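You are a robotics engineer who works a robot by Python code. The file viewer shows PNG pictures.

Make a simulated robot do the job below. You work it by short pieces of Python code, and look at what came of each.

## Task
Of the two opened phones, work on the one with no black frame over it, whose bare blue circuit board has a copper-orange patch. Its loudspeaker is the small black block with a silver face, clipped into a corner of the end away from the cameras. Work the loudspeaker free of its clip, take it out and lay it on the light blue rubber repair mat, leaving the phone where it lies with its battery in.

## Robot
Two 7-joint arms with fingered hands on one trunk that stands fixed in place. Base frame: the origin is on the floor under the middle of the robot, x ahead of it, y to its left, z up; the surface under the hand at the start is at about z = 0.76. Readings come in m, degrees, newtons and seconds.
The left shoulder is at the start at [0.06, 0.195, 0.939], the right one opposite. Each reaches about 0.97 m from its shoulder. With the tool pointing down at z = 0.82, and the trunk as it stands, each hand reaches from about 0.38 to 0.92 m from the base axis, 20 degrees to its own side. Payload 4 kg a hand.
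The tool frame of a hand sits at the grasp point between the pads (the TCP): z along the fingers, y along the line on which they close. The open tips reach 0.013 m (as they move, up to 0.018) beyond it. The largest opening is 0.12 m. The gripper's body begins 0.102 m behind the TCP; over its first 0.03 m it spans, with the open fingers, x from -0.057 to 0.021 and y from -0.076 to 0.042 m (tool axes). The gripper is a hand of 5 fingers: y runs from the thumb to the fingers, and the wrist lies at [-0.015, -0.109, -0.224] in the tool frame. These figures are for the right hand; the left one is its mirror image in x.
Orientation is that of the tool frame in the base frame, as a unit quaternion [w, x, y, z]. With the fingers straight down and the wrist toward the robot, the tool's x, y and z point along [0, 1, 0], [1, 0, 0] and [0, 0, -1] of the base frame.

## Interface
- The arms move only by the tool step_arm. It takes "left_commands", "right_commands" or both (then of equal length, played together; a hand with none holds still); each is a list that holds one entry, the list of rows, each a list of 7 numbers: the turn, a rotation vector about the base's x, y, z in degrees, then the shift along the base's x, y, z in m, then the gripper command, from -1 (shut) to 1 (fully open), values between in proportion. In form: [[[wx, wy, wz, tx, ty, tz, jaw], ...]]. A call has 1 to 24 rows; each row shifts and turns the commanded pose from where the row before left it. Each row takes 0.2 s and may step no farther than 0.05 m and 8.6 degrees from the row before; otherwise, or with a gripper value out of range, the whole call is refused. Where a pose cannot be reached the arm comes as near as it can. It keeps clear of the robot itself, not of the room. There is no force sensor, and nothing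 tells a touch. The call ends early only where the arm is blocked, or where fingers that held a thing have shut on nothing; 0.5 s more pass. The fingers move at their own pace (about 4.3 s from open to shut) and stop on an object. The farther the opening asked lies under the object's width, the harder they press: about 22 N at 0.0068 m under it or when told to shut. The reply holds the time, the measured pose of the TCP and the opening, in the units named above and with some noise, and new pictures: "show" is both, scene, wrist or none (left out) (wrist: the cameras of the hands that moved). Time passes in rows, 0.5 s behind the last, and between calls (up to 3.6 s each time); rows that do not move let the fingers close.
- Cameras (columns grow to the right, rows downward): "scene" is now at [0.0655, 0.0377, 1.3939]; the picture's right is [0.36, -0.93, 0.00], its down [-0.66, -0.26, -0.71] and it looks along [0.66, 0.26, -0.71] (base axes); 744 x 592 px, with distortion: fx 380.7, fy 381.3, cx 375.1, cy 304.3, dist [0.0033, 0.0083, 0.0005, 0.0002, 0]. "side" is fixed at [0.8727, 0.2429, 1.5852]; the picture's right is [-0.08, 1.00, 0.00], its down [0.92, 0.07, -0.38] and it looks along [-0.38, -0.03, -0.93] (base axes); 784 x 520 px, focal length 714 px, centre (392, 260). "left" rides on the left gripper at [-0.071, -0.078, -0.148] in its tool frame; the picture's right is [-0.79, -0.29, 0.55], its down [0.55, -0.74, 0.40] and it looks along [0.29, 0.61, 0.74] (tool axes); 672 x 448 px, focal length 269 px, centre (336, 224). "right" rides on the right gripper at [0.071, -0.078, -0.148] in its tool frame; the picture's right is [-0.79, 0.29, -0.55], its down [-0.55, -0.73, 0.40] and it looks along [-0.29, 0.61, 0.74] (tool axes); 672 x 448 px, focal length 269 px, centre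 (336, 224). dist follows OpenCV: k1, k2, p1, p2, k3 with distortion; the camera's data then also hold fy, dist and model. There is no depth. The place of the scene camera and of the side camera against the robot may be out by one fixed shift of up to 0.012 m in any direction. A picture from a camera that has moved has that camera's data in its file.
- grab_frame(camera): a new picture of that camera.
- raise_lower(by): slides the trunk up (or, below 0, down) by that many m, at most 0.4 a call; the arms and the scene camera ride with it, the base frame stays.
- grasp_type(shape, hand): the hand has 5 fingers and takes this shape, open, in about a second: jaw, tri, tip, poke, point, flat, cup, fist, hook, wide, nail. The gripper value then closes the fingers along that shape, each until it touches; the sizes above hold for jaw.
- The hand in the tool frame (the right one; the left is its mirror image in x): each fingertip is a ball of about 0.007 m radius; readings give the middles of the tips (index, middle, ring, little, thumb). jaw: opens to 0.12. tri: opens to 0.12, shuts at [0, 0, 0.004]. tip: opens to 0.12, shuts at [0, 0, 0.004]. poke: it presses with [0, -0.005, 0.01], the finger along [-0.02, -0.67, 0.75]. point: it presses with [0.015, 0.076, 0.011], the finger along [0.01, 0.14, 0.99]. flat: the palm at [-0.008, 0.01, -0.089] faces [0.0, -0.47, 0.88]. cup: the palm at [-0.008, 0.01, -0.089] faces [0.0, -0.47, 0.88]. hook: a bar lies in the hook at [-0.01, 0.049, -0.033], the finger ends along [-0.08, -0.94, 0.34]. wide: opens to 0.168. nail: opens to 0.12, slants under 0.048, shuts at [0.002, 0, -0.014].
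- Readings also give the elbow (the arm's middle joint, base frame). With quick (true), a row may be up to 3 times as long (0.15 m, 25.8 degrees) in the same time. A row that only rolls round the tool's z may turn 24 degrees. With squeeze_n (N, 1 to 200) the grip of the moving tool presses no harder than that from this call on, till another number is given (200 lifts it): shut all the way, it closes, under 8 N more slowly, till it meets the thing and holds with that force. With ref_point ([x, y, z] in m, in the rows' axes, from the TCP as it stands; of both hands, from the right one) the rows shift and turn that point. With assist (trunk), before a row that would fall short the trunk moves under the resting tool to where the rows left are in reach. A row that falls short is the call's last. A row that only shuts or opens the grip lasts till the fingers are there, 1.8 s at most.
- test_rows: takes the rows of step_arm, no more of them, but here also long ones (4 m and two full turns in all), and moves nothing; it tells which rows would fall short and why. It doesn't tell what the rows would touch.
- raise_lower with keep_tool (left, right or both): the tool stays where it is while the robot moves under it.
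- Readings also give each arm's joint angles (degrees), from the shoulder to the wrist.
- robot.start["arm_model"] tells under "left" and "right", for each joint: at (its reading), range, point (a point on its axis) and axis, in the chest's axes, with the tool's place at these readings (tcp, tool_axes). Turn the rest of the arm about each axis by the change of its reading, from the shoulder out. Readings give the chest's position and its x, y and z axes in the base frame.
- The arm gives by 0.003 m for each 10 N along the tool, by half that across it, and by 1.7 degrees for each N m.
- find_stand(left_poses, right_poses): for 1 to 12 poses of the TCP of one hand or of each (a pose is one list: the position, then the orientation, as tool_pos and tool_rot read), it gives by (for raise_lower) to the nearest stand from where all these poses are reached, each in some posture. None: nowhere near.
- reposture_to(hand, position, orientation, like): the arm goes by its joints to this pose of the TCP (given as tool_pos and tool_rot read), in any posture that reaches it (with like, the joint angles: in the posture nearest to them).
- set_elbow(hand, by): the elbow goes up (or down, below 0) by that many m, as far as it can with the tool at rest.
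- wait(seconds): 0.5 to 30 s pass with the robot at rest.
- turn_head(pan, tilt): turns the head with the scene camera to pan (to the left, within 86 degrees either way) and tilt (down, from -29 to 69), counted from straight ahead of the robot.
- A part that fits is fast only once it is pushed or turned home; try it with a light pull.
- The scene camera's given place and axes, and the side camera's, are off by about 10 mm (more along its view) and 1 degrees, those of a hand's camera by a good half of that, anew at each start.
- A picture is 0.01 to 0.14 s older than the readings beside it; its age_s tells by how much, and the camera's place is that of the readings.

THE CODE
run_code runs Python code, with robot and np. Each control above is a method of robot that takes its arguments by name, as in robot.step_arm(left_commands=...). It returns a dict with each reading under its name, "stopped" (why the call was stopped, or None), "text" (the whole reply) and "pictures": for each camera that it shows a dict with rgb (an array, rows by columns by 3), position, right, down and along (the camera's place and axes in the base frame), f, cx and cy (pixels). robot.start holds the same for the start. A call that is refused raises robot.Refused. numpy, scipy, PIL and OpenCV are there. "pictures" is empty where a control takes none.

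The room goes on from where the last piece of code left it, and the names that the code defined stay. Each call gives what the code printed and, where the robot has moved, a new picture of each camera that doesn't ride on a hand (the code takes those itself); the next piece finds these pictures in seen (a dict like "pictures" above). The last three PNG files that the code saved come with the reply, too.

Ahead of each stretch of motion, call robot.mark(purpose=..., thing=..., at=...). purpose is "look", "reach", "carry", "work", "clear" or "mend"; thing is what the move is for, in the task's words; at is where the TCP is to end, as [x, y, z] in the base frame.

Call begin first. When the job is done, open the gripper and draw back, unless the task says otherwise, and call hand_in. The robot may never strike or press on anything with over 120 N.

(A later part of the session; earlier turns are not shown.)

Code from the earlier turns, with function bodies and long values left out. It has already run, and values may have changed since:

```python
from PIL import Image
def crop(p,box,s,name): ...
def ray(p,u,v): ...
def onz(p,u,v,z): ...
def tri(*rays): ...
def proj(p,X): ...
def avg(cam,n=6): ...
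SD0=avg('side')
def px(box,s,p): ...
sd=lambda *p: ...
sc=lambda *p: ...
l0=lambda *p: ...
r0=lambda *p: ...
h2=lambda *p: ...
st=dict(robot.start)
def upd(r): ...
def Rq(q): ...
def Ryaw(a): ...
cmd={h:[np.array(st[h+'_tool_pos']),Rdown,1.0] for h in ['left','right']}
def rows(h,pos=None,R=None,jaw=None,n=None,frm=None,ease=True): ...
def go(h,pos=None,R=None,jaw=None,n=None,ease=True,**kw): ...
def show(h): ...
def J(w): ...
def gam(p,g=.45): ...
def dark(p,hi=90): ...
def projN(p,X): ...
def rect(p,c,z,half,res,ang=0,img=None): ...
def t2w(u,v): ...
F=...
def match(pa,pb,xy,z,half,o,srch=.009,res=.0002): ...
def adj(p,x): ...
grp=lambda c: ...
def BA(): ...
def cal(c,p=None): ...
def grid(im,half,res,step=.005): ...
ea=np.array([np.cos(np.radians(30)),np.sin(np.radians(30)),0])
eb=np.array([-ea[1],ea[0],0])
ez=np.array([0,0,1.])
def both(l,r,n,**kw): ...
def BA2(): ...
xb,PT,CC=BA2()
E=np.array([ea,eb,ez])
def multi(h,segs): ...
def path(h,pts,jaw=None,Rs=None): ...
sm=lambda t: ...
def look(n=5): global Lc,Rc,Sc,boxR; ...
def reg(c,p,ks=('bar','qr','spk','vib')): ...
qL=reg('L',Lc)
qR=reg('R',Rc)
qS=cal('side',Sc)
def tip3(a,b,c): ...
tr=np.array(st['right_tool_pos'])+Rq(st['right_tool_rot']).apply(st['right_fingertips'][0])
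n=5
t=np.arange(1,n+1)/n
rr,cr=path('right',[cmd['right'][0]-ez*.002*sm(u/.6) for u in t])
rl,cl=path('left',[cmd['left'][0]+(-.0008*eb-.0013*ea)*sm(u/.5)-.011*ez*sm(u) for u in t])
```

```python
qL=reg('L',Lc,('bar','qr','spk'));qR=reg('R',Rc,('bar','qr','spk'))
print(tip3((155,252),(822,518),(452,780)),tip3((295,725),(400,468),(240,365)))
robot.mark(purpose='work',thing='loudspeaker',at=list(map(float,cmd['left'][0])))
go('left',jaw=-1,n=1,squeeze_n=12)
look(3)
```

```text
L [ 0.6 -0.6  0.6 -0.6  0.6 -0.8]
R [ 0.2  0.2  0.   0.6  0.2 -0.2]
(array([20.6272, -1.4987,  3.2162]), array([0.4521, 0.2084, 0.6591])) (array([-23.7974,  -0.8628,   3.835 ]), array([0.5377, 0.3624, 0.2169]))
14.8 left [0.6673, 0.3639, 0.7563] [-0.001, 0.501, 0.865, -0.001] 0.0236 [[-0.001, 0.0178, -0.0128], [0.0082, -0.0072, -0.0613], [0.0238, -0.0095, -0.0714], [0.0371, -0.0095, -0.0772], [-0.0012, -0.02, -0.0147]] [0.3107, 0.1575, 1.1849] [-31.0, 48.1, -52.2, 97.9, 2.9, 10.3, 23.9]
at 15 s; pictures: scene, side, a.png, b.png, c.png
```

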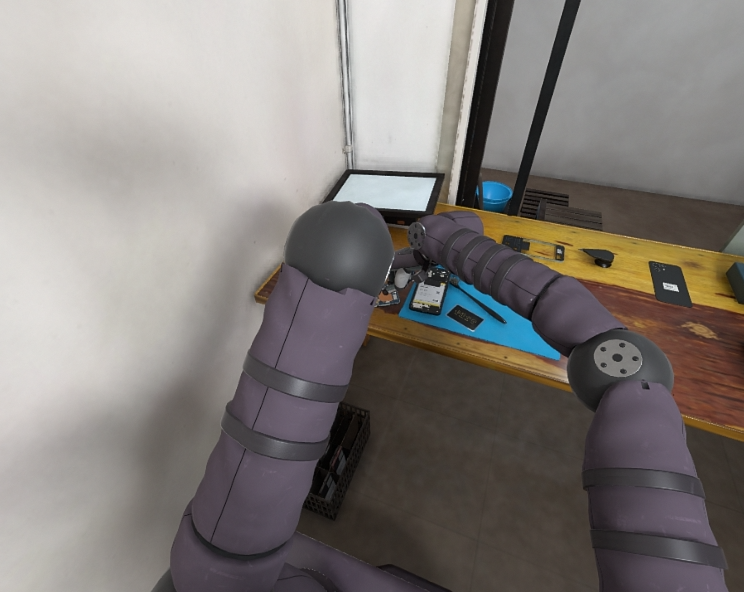

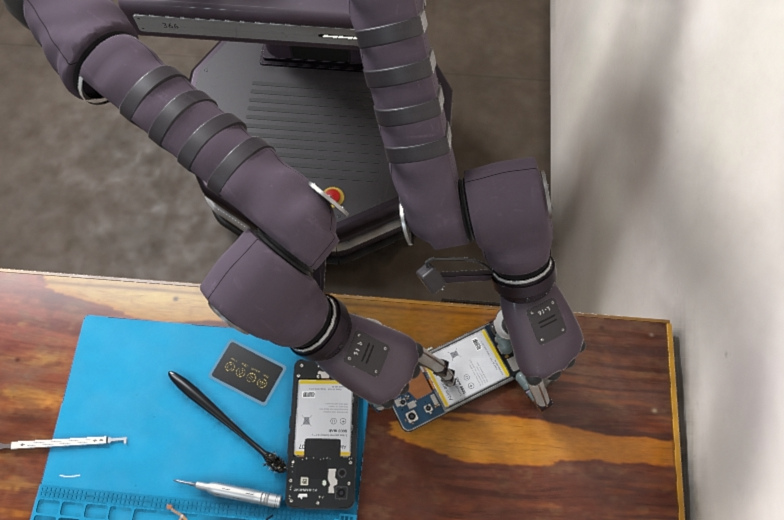

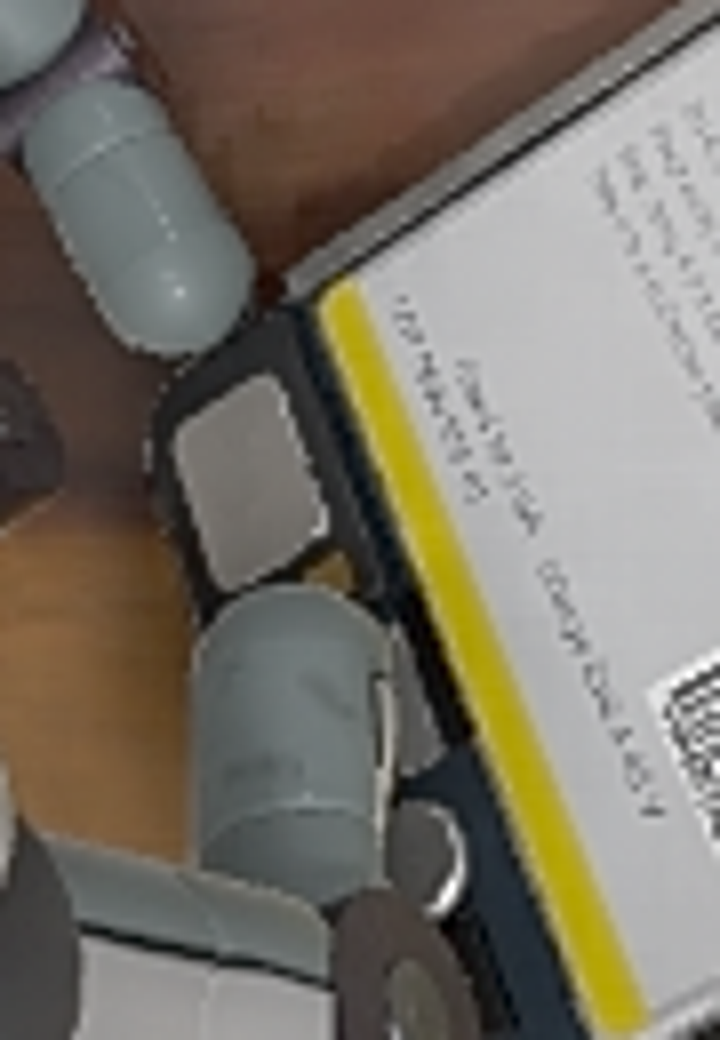

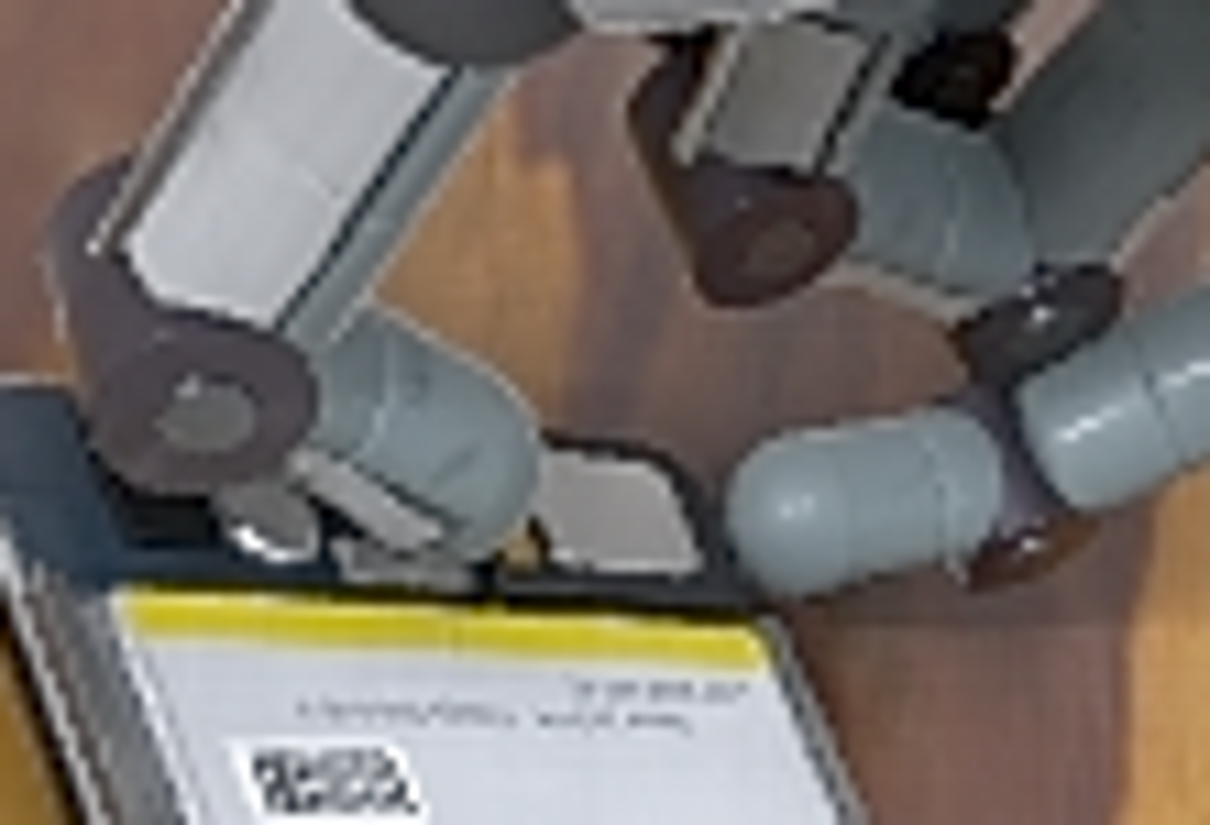

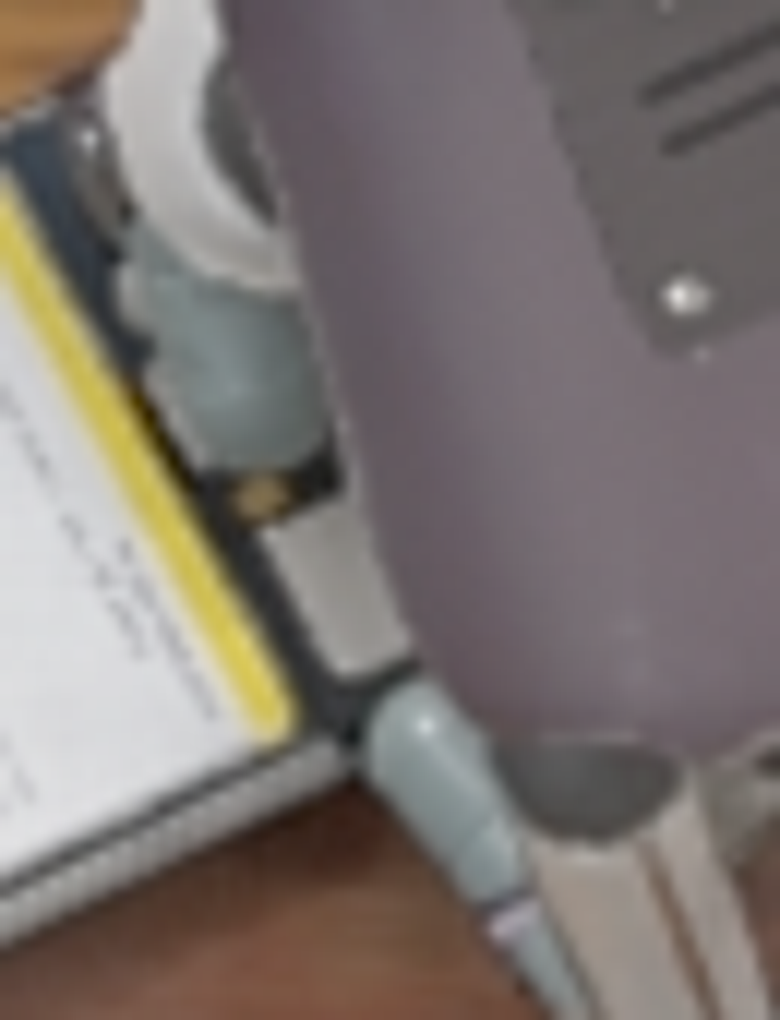

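```python
tgt=cmd['left'][0]+.012*ez
robot.mark(purpose='work',thing='loudspeaker',at=list(map(float,tgt)))
go('left',tgt,n=6,ease=False);show('right')
look(3)
```

```text
16.4 left [0.6656, 0.3635, 0.7656] [-0.002, 0.501, 0.865, -0.001] 0.0206 [[-0.0019, 0.0181, -0.0117], [0.0081, -0.0043, -0.0682], [0.0238, -0.0051, -0.0771], [0.0382, -0.0069, -0.0833], [-0.0013, -0.019, -0.0138]] [0.308, 0.1549, 1.1913] [-32.1, 47.3, -53.0, 98.1, 2.6, 11.4, 23.9]
16.4 right [0.6898, 0.2124, 0.7754] [0.0, 0.133, 0.991, 0.007] 0.0 [[0.0139, 0.0755, 0.0049], [-0.0106, -0.0108, -0.0693], [-0.0237, -0.0129, -0.075], [-0.0369, -0.0122, -0.0787], [0.0201, 0.0461, -0.031]] [0.3958, -0.1325, 1.0403] [-10.8, 73.5, 46.8, 56.2, -45.6, 48.3, -26.6]
at 16 s; pictures: scene, side, a.png, b.png, c.png
```

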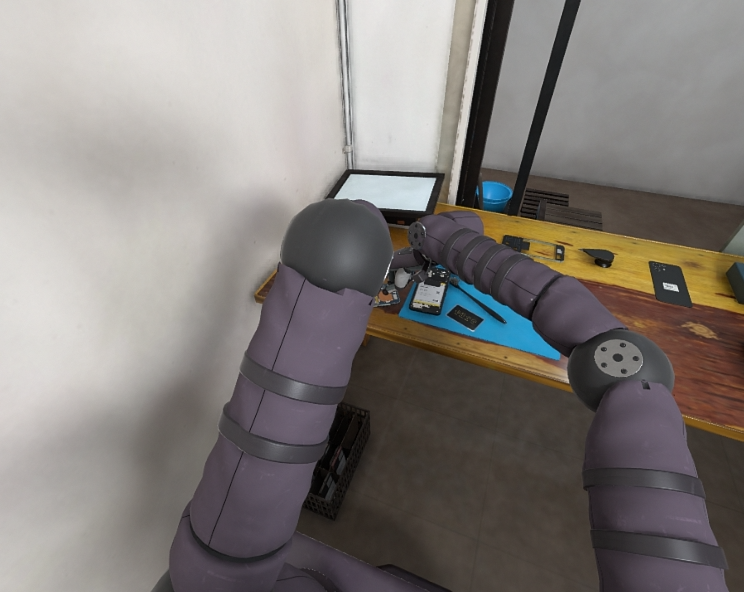

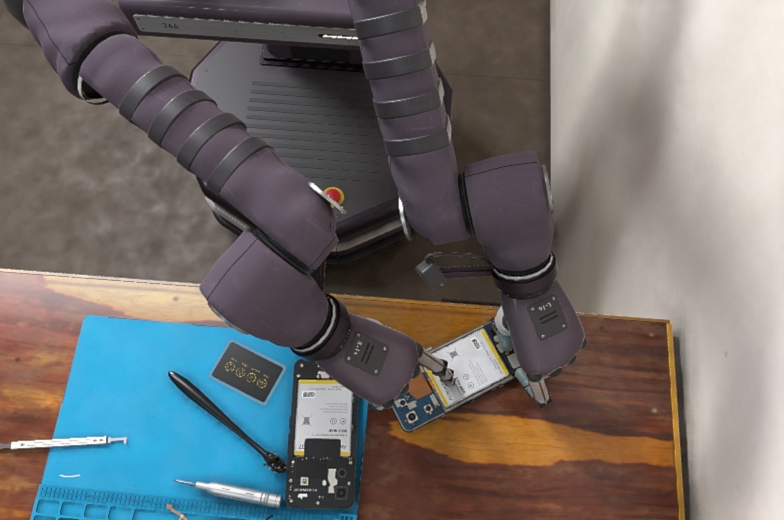

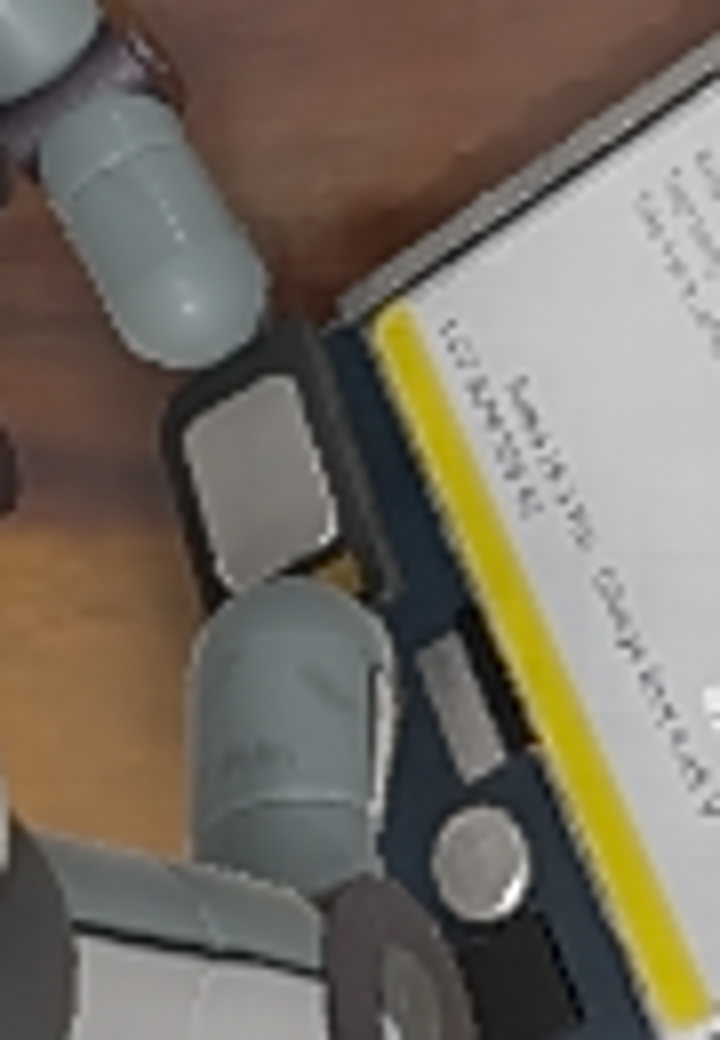

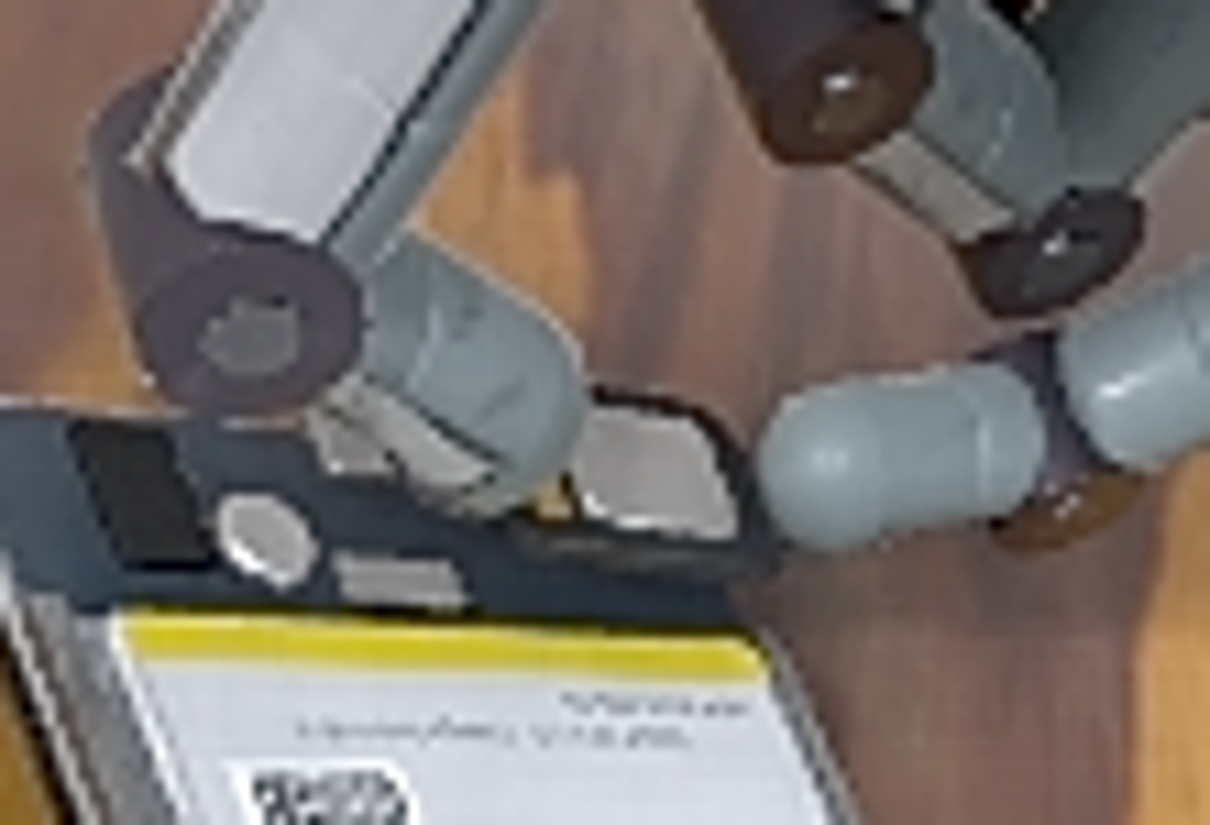

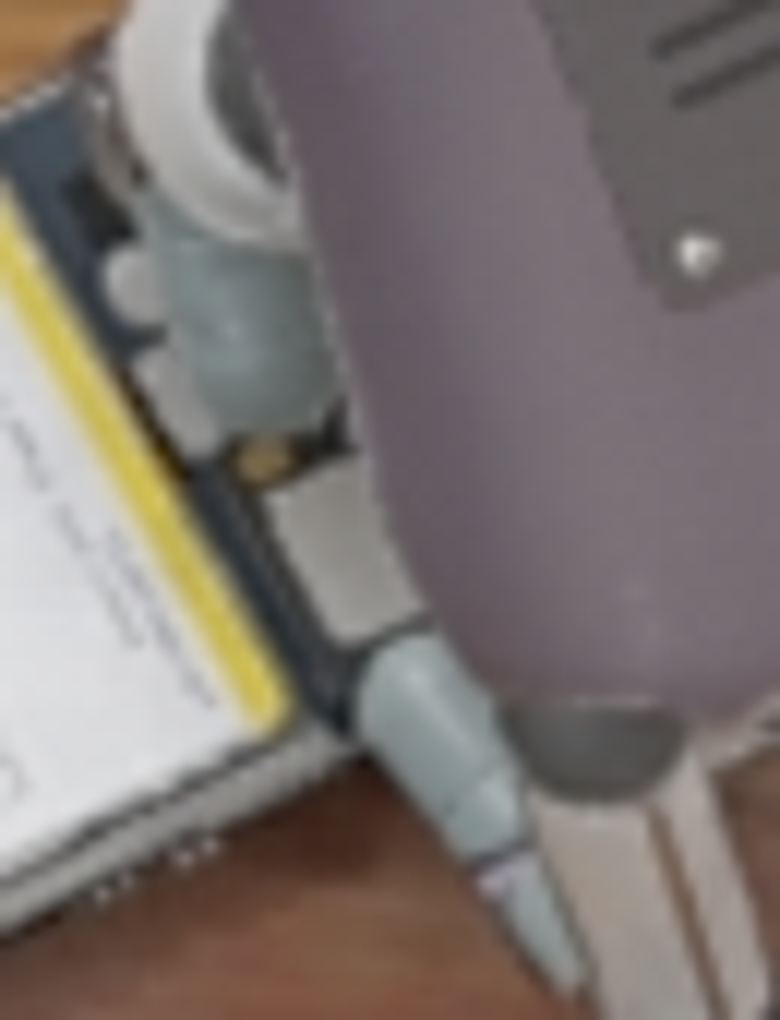

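```python
im=grid(rect(CC['side'],(.76,.03),.762,.19,.0004)[0],.19,.0004,.02);Image.fromarray(im).save('a.png')
qL=reg('L',Lc,('bar','qr','vib'));qR=reg('R',Rc,('bar','qr','vib'))
print('silver corners',tip3((293,374),(738,540),None),tip3((338,535),(592,520),None),tip3((181,428),(690,412),None))
for yaw in [30,0,-20]:
    print(yaw,robot.test_rows(left_commands=[rows('left',[.695,-.05,.80],Ryaw(yaw),n=18)[0]],right_commands=[rows('right',[.55,-.33,.95],Ryaw(10),n=18)[0]])['text'])
```

```text
L [-0.6 -1.6  0.  -1.4 -1.2 -1.8]
R [ 0.8 -2.6  1.4 -2.   0.2 -3.2]
silver corners (array([ 6.0782, -5.2522,  6.7008]), array([0.0739, 0.0739])) (array([-8.5022, -4.0512,  6.0977]), array([0.111, 0.111])) (array([6.9563, 7.1665, 7.0539]), array([0.8683, 0.8683]))
30 every row is in reach
left fingertips at the last pose, as now bent (base frame): [[0.711, -0.044, 0.813], [0.686, -0.047, 0.87], [0.677, -0.033, 0.878], [0.669, -0.022, 0.884], [0.678, -0.061, 0.815]]
right fingertips at the last pose, as now bent (base frame): [[0.62, -0.304, 0.945], [0.54, -0.343, 1.019], [0.54, -0.357, 1.025], [0.543, -0.37, 1.029], [0.591, -0.304, 0.981]]
0 every row is in reach
left fingertips at the last pose, as now bent (base frame): [[0.712, -0.053, 0.813], [0.689, -0.043, 0.87], [0.688, -0.027, 0.878], [0.687, -0.013, 0.884], [0.675, -0.052, 0.815]]
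right fingertips at the last pose, as now bent (base frame): [[0.62, -0.304, 0.945], [0.54, -0.343, 1.019], [0.54, -0.357, 1.025], [0.543, -0.37, 1.029], [0.591, -0.304, 0.981]]
-20 every row is in reach
left fingertips at the last pose, as now bent (base frame): [[0.711, -0.059, 0.813], [0.692, -0.042, 0.87], [0.697, -0.026, 0.878], [0.701, -0.013, 0.884], [0.676, -0.045, 0.815]]
right fingertips at the last pose, as now bent (base frame): [[0.62, -0.304, 0.945], [0.54, -0.343, 1.019], [0.54, -0.357, 1.025], [0.543, -0.37, 1.029], [0.591, -0.304, 0.981]]
at 16 s; pictures: scene, side, a.png
```

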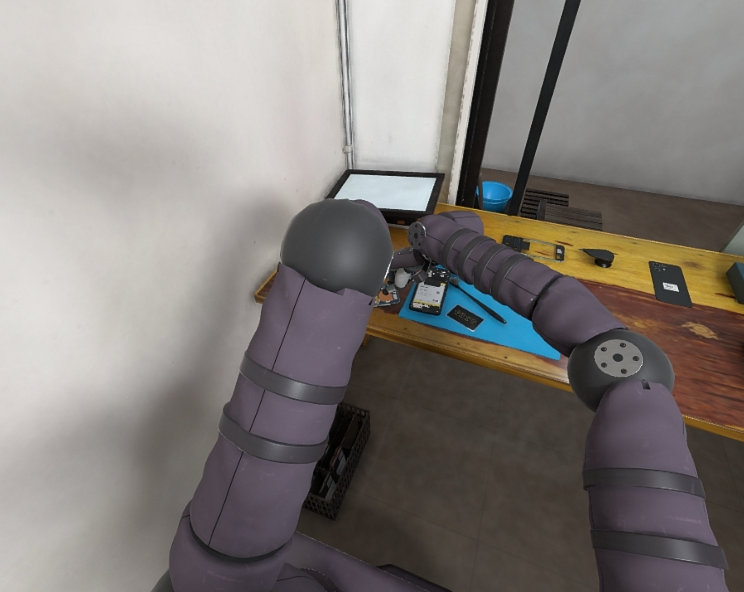

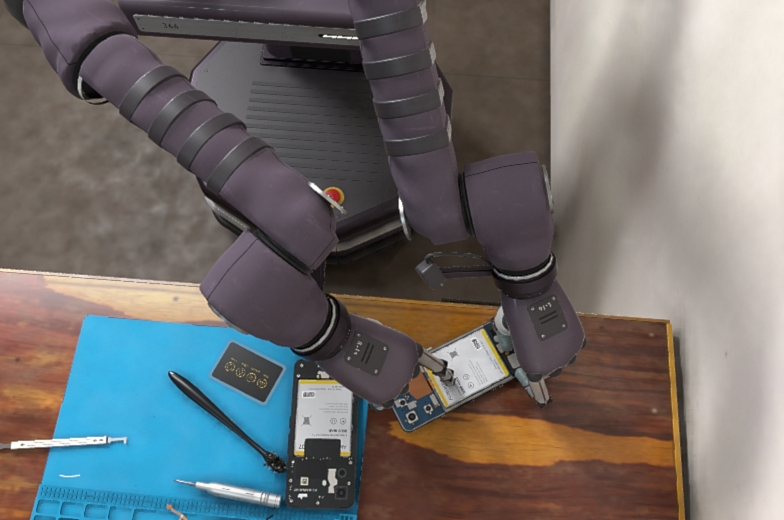

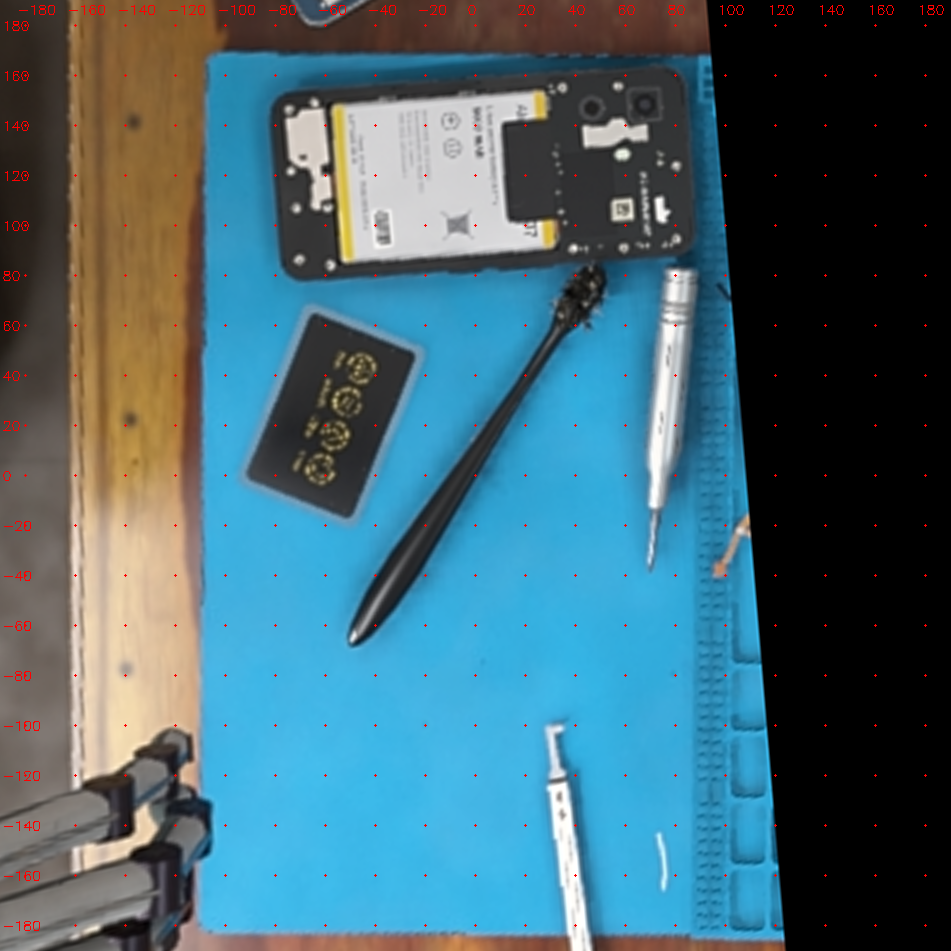

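```python
n=24;t=np.arange(1,n+1)/n
pr0=cmd['right'][0];pr1=np.array([.53,-.36,.93]);pl0=cmd['left'][0];pl1=np.array([.702,-.075,.768])
hx=np.array([1,1,0.])
PR=[pr0+(pr1-pr0)*hx*sm((u-.06)/.80)+ez*(pr1-pr0)[2]*sm(u/.5) for u in t]
RRs=[Ryaw(75-65*sm((u-.06)/.80)) for u in t]
PL=[pl0+(pl1-pl0)*hx*sm((u-.16)/.76)+ez*((.797-pl0[2])*sm(u/.28)-(.797-pl1[2])*sm((u-.76)/.24)) for u in t]
RLs=[Ryaw(30-45*sm((u-.16)/.76)) for u in t]
rr,cr=path('right',PR,None,RRs);rl,cl=path('left',PL,None,RLs)
tx=robot.test_rows(left_commands=[rl],right_commands=[rr])['text'];print(tx[:200])
print(max(np.linalg.norm(r[3:6]) for r in rr),max(np.linalg.norm(r[3:6]) for r in rl))
if tx.startswith('every row'):
    robot.mark(purpose='carry',thing='loudspeaker',at=list(map(float,pl1)))
    upd(robot.step_arm(left_commands=[rl],right_commands=[rr]));cmd['left']=cl;cmd['right']=cr;show('left');show('right')
    Lc=avg('left',3);Rc=avg('right',3);Sc=avg('side',3)
    crop(Lc,(250,190,450,390),5,'a.png');crop(Rc,(0,0,672,448),2,'b.png');crop(Sc,(80,310,200,430),8,'c.png')
```

```text
every row is in reach
left fingertips at the last pose, as now bent (base frame): [[0.718, -0.082, 0.781], [0.699, -0.067, 0.838], [0.702, -0.051, 0.846], [0.705, -0.037, 0.852], [0.683, -0.072, 0.783
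0.04708249339633582 0.036105404142897854
22.5 left [0.7006, -0.0753, 0.768] [-0.002, 0.794, 0.608, -0.001] 0.02 [[-0.0019, 0.0167, -0.0128], [0.0079, -0.0044, -0.0699], [0.0252, -0.0064, -0.0779], [0.0381, -0.0078, -0.0845], [-0.0018, -0.0201, -0.0138]] [0.2862, 0.0327, 1.1668] [-48.8, 58.8, -31.0, 82.5, -3.0, 17.3, 18.7]
22.5 right [0.5298, -0.362, 0.9291] [0.0, 0.641, 0.768, 0.002] 0.0 [[0.0139, 0.0755, 0.0049], [-0.0106, -0.0108, -0.0693], [-0.0237, -0.0129, -0.075], [-0.0369, -0.0122, -0.0787], [0.0201, 0.0461, -0.031]] [0.0887, -0.317, 1.2708] [37.0, -1.6, 28.6, 112.2, -8.0, 31.6, -19.7]
at 22 s; pictures: scene, side, a.png, b.png, c.png
```

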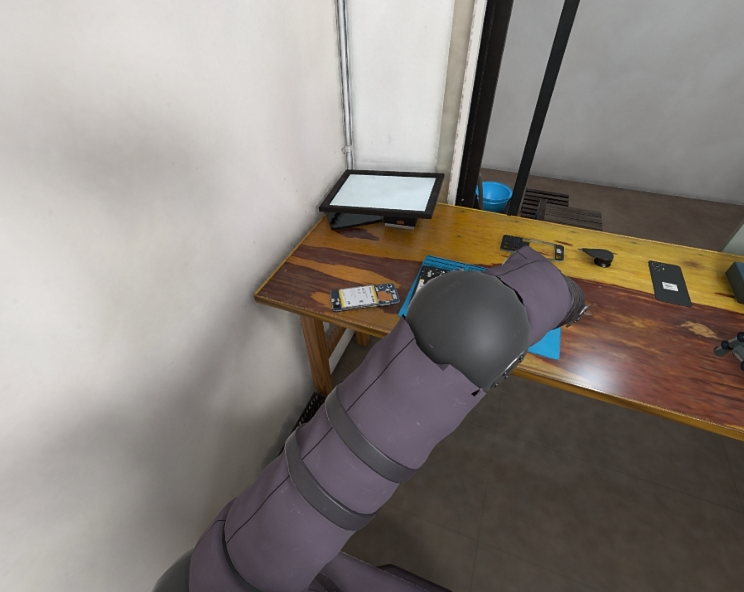

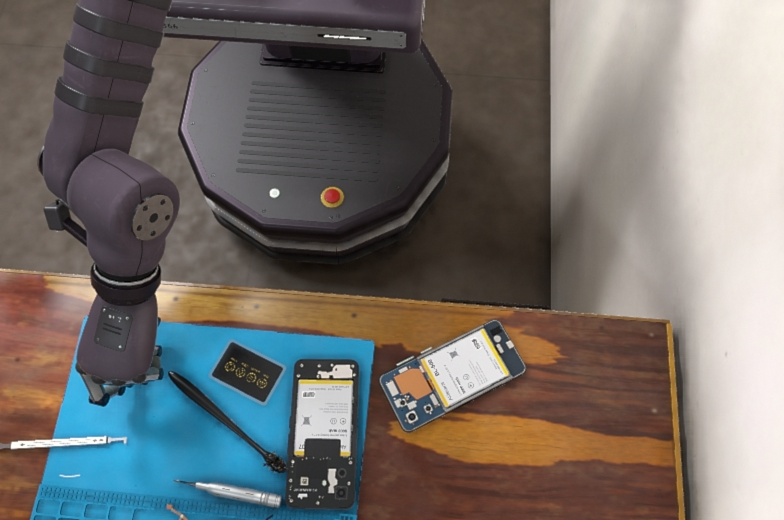

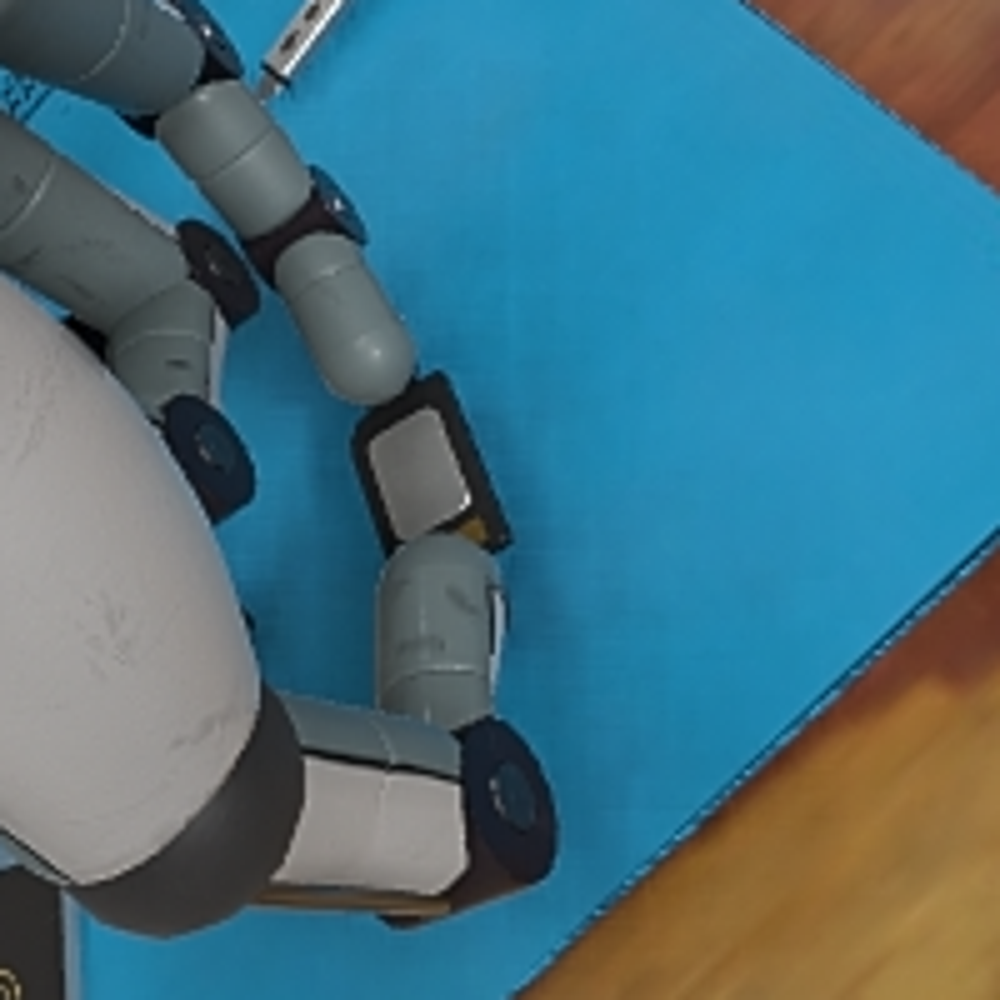

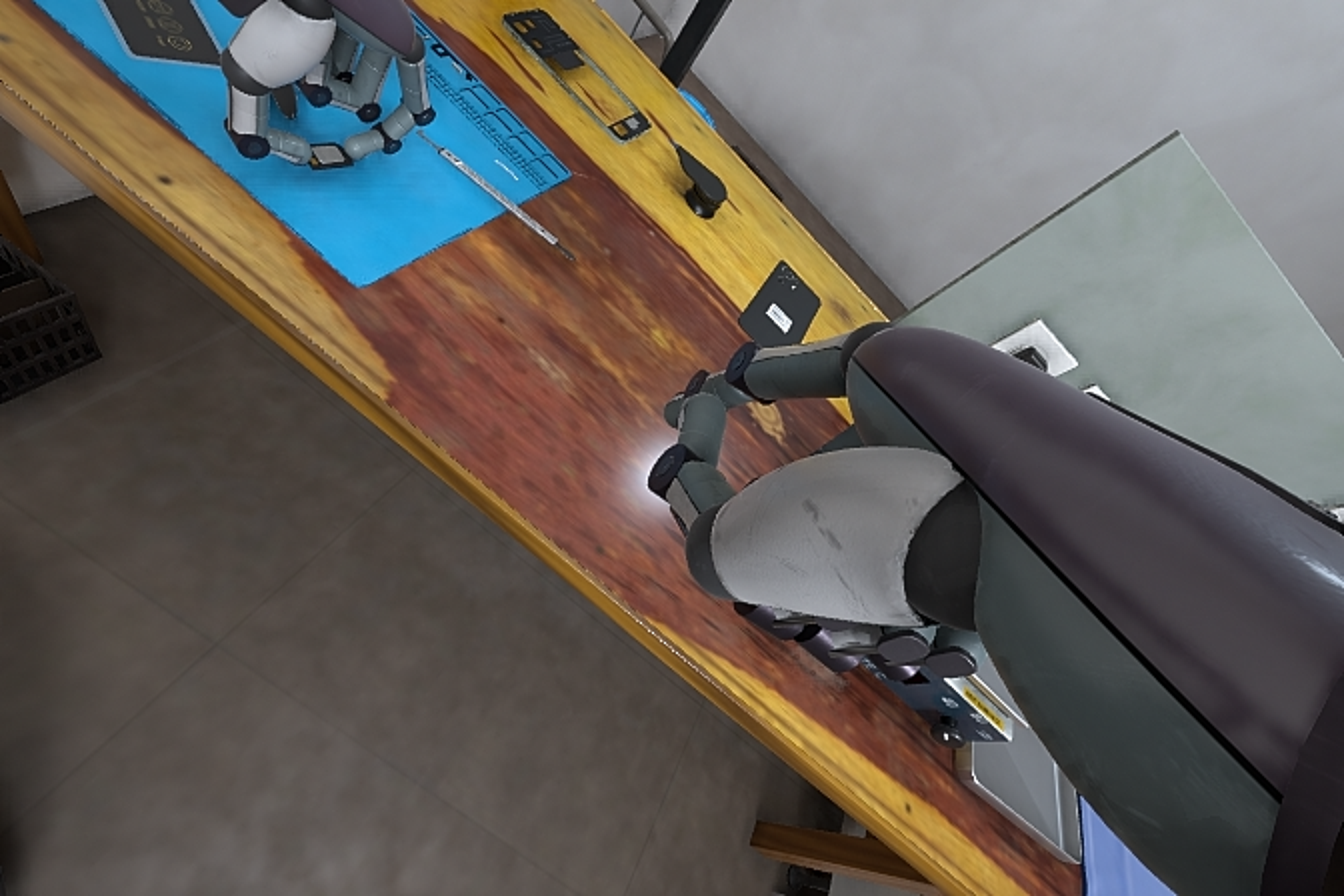

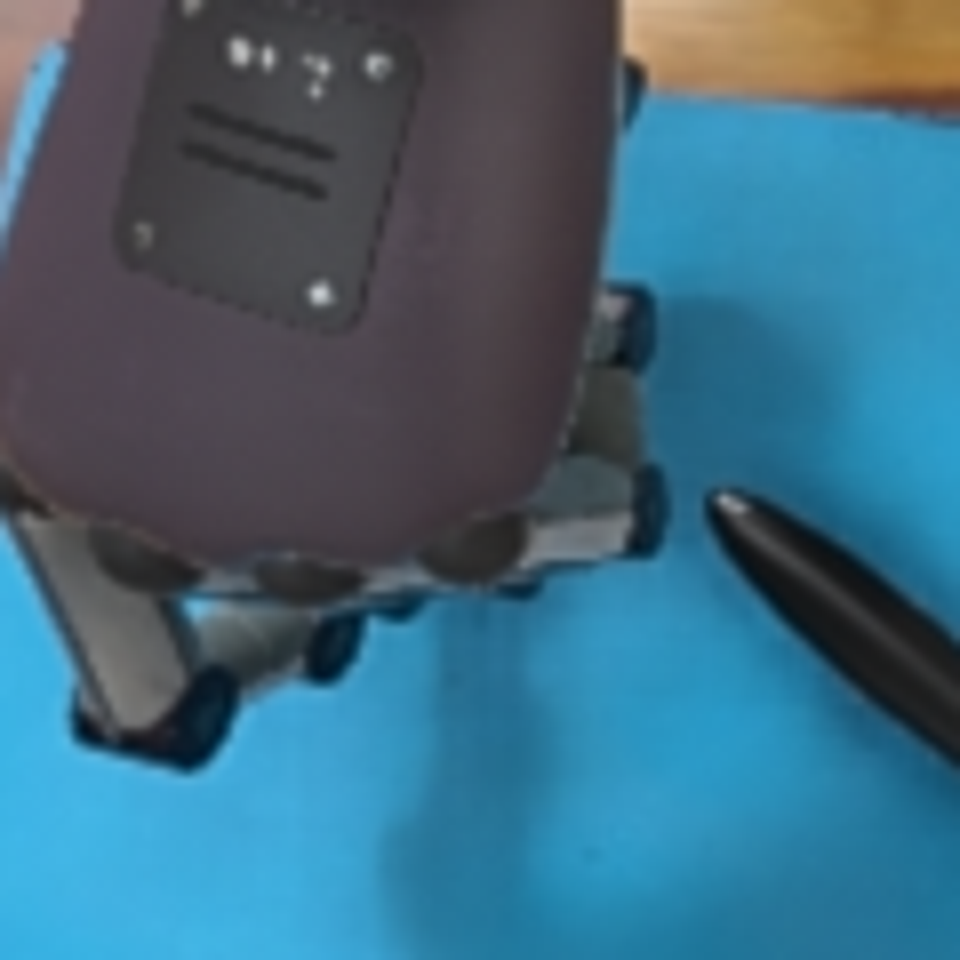

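```python
tgt=cmd['left'][0]-.0115*ez
robot.mark(purpose='carry',thing='loudspeaker',at=list(map(float,tgt)))
go('left',tgt,n=5)
crop(avg('left',1),(250,190,450,390),4,'c.png')
robot.mark(purpose='clear',thing='loudspeaker',at=list(map(float,tgt)))
go('left',jaw=J(.038),n=1)
Lc=avg('left',3);Rc=avg('right',3)
crop(Lc,(250,190,450,390),4,'a.png');crop(Rc,(100,30,240,120),8,'b.png')
```

```text
23.8 left [0.7013, -0.075, 0.758] [-0.002, 0.794, 0.608, -0.001] 0.02 [[-0.0019, 0.0167, -0.0128], [0.0079, -0.0044, -0.0699], [0.0252, -0.0064, -0.0779], [0.0381, -0.0078, -0.0845], [-0.0018, -0.0201, -0.0138]] [0.2855, 0.0323, 1.1567] [-48.4, 59.8, -30.9, 82.6, -2.8, 16.2, 18.8]
25.2 left [0.7013, -0.0749, 0.7581] [-0.002, 0.794, 0.608, -0.001] 0.0384 [[0.0008, 0.0264, -0.0132], [0.0083, -0.0081, -0.0558], [0.0238, -0.01, -0.0655], [0.0373, -0.0111, -0.0743], [-0.0006, -0.0274, -0.0139]] [0.2867, 0.0336, 1.1557] [-48.4, 59.8, -30.9, 82.6, -2.8, 16.2, 18.8]
at 25 s; pictures: scene, side, c.png, a.png, b.png
```

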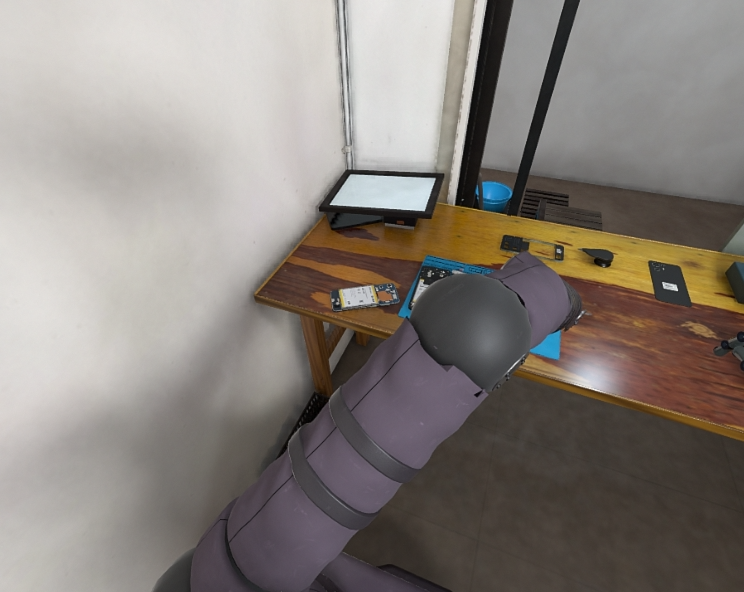

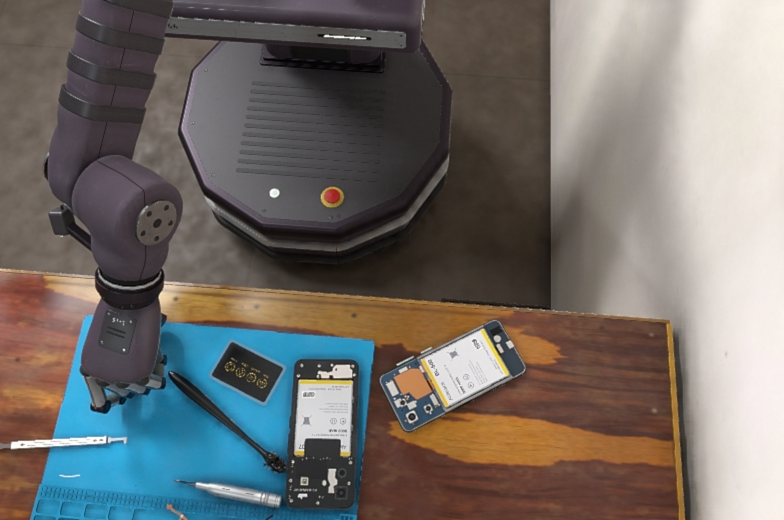

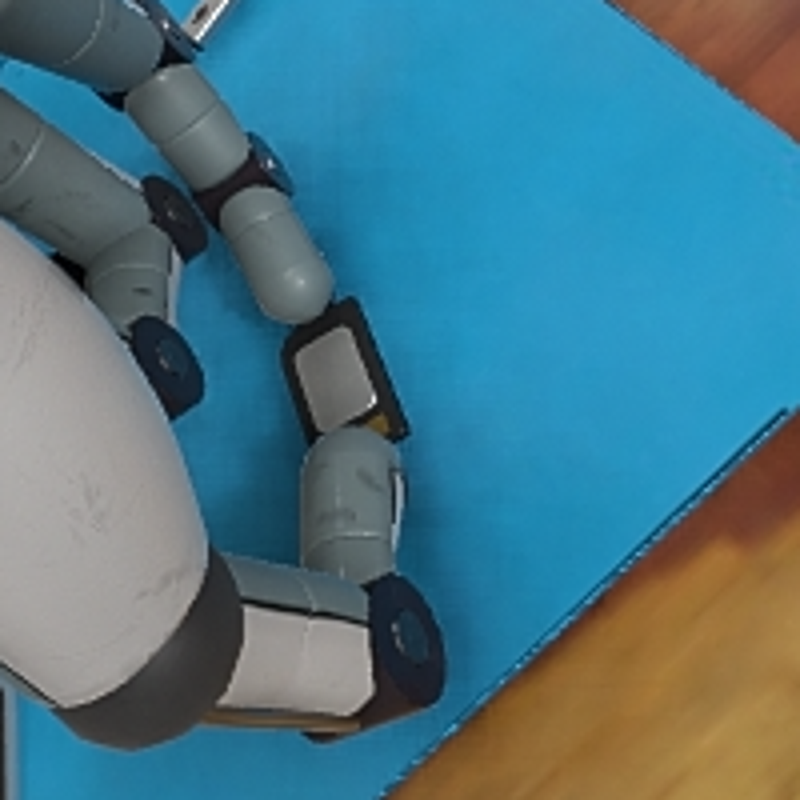

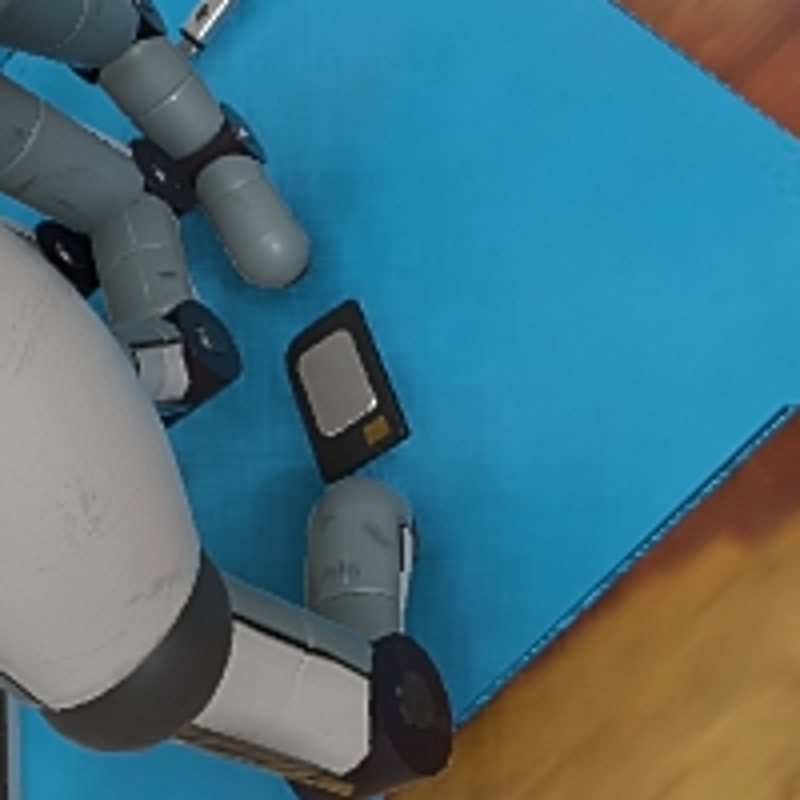

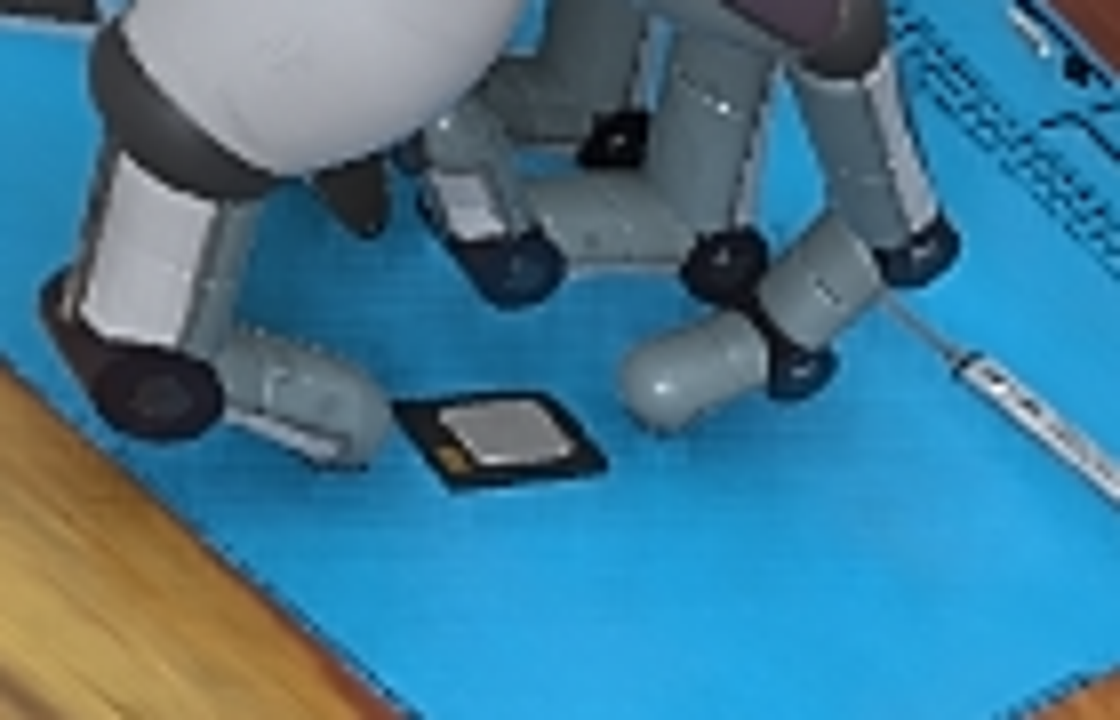

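```python
n=13;t=np.arange(1,n+1)/n;pl0=cmd['left'][0];pl1=np.array([.54,.12,.93])
PL=[pl0+(pl1-pl0)*hx*sm((u-.15)/.85)+ez*(pl1-pl0)[2]*sm(u/.8) for u in t]
rl,cl=path('left',PL,1.0)
for r in rl[:4]:r[6]=J(.038)
robot.mark(purpose='clear',thing='loudspeaker',at=list(map(float,pl1)))
upd(robot.step_arm(left_commands=[rl]));cmd['left']=cl;show('left')
Sc=avg('side',5)
Image.fromarray(np.vstack([SD0['rgb'][295:,:560],Sc['rgb'][295:,:560]])).resize((1400,1125),Image.BICUBIC).save('a.png')
crop(Sc,(370,305,540,445),6,'b.png')
```

```text
28.4 left [0.5404, 0.1191, 0.9308] [-0.001, 0.794, 0.608, 0.0] 0.114 [[-0.0006, 0.0673, 0.0059], [0.0083, -0.0081, -0.0558], [0.0238, -0.01, -0.0655], [0.037, -0.011, -0.0732], [0.0003, -0.0669, 0.001]] [0.1054, 0.2235, 1.2919] [-83.1, 13.3, -65.1, 120.8, -19.0, 23.6, 15.9]
at 31 s; pictures: scene, side, a.png, b.png
```

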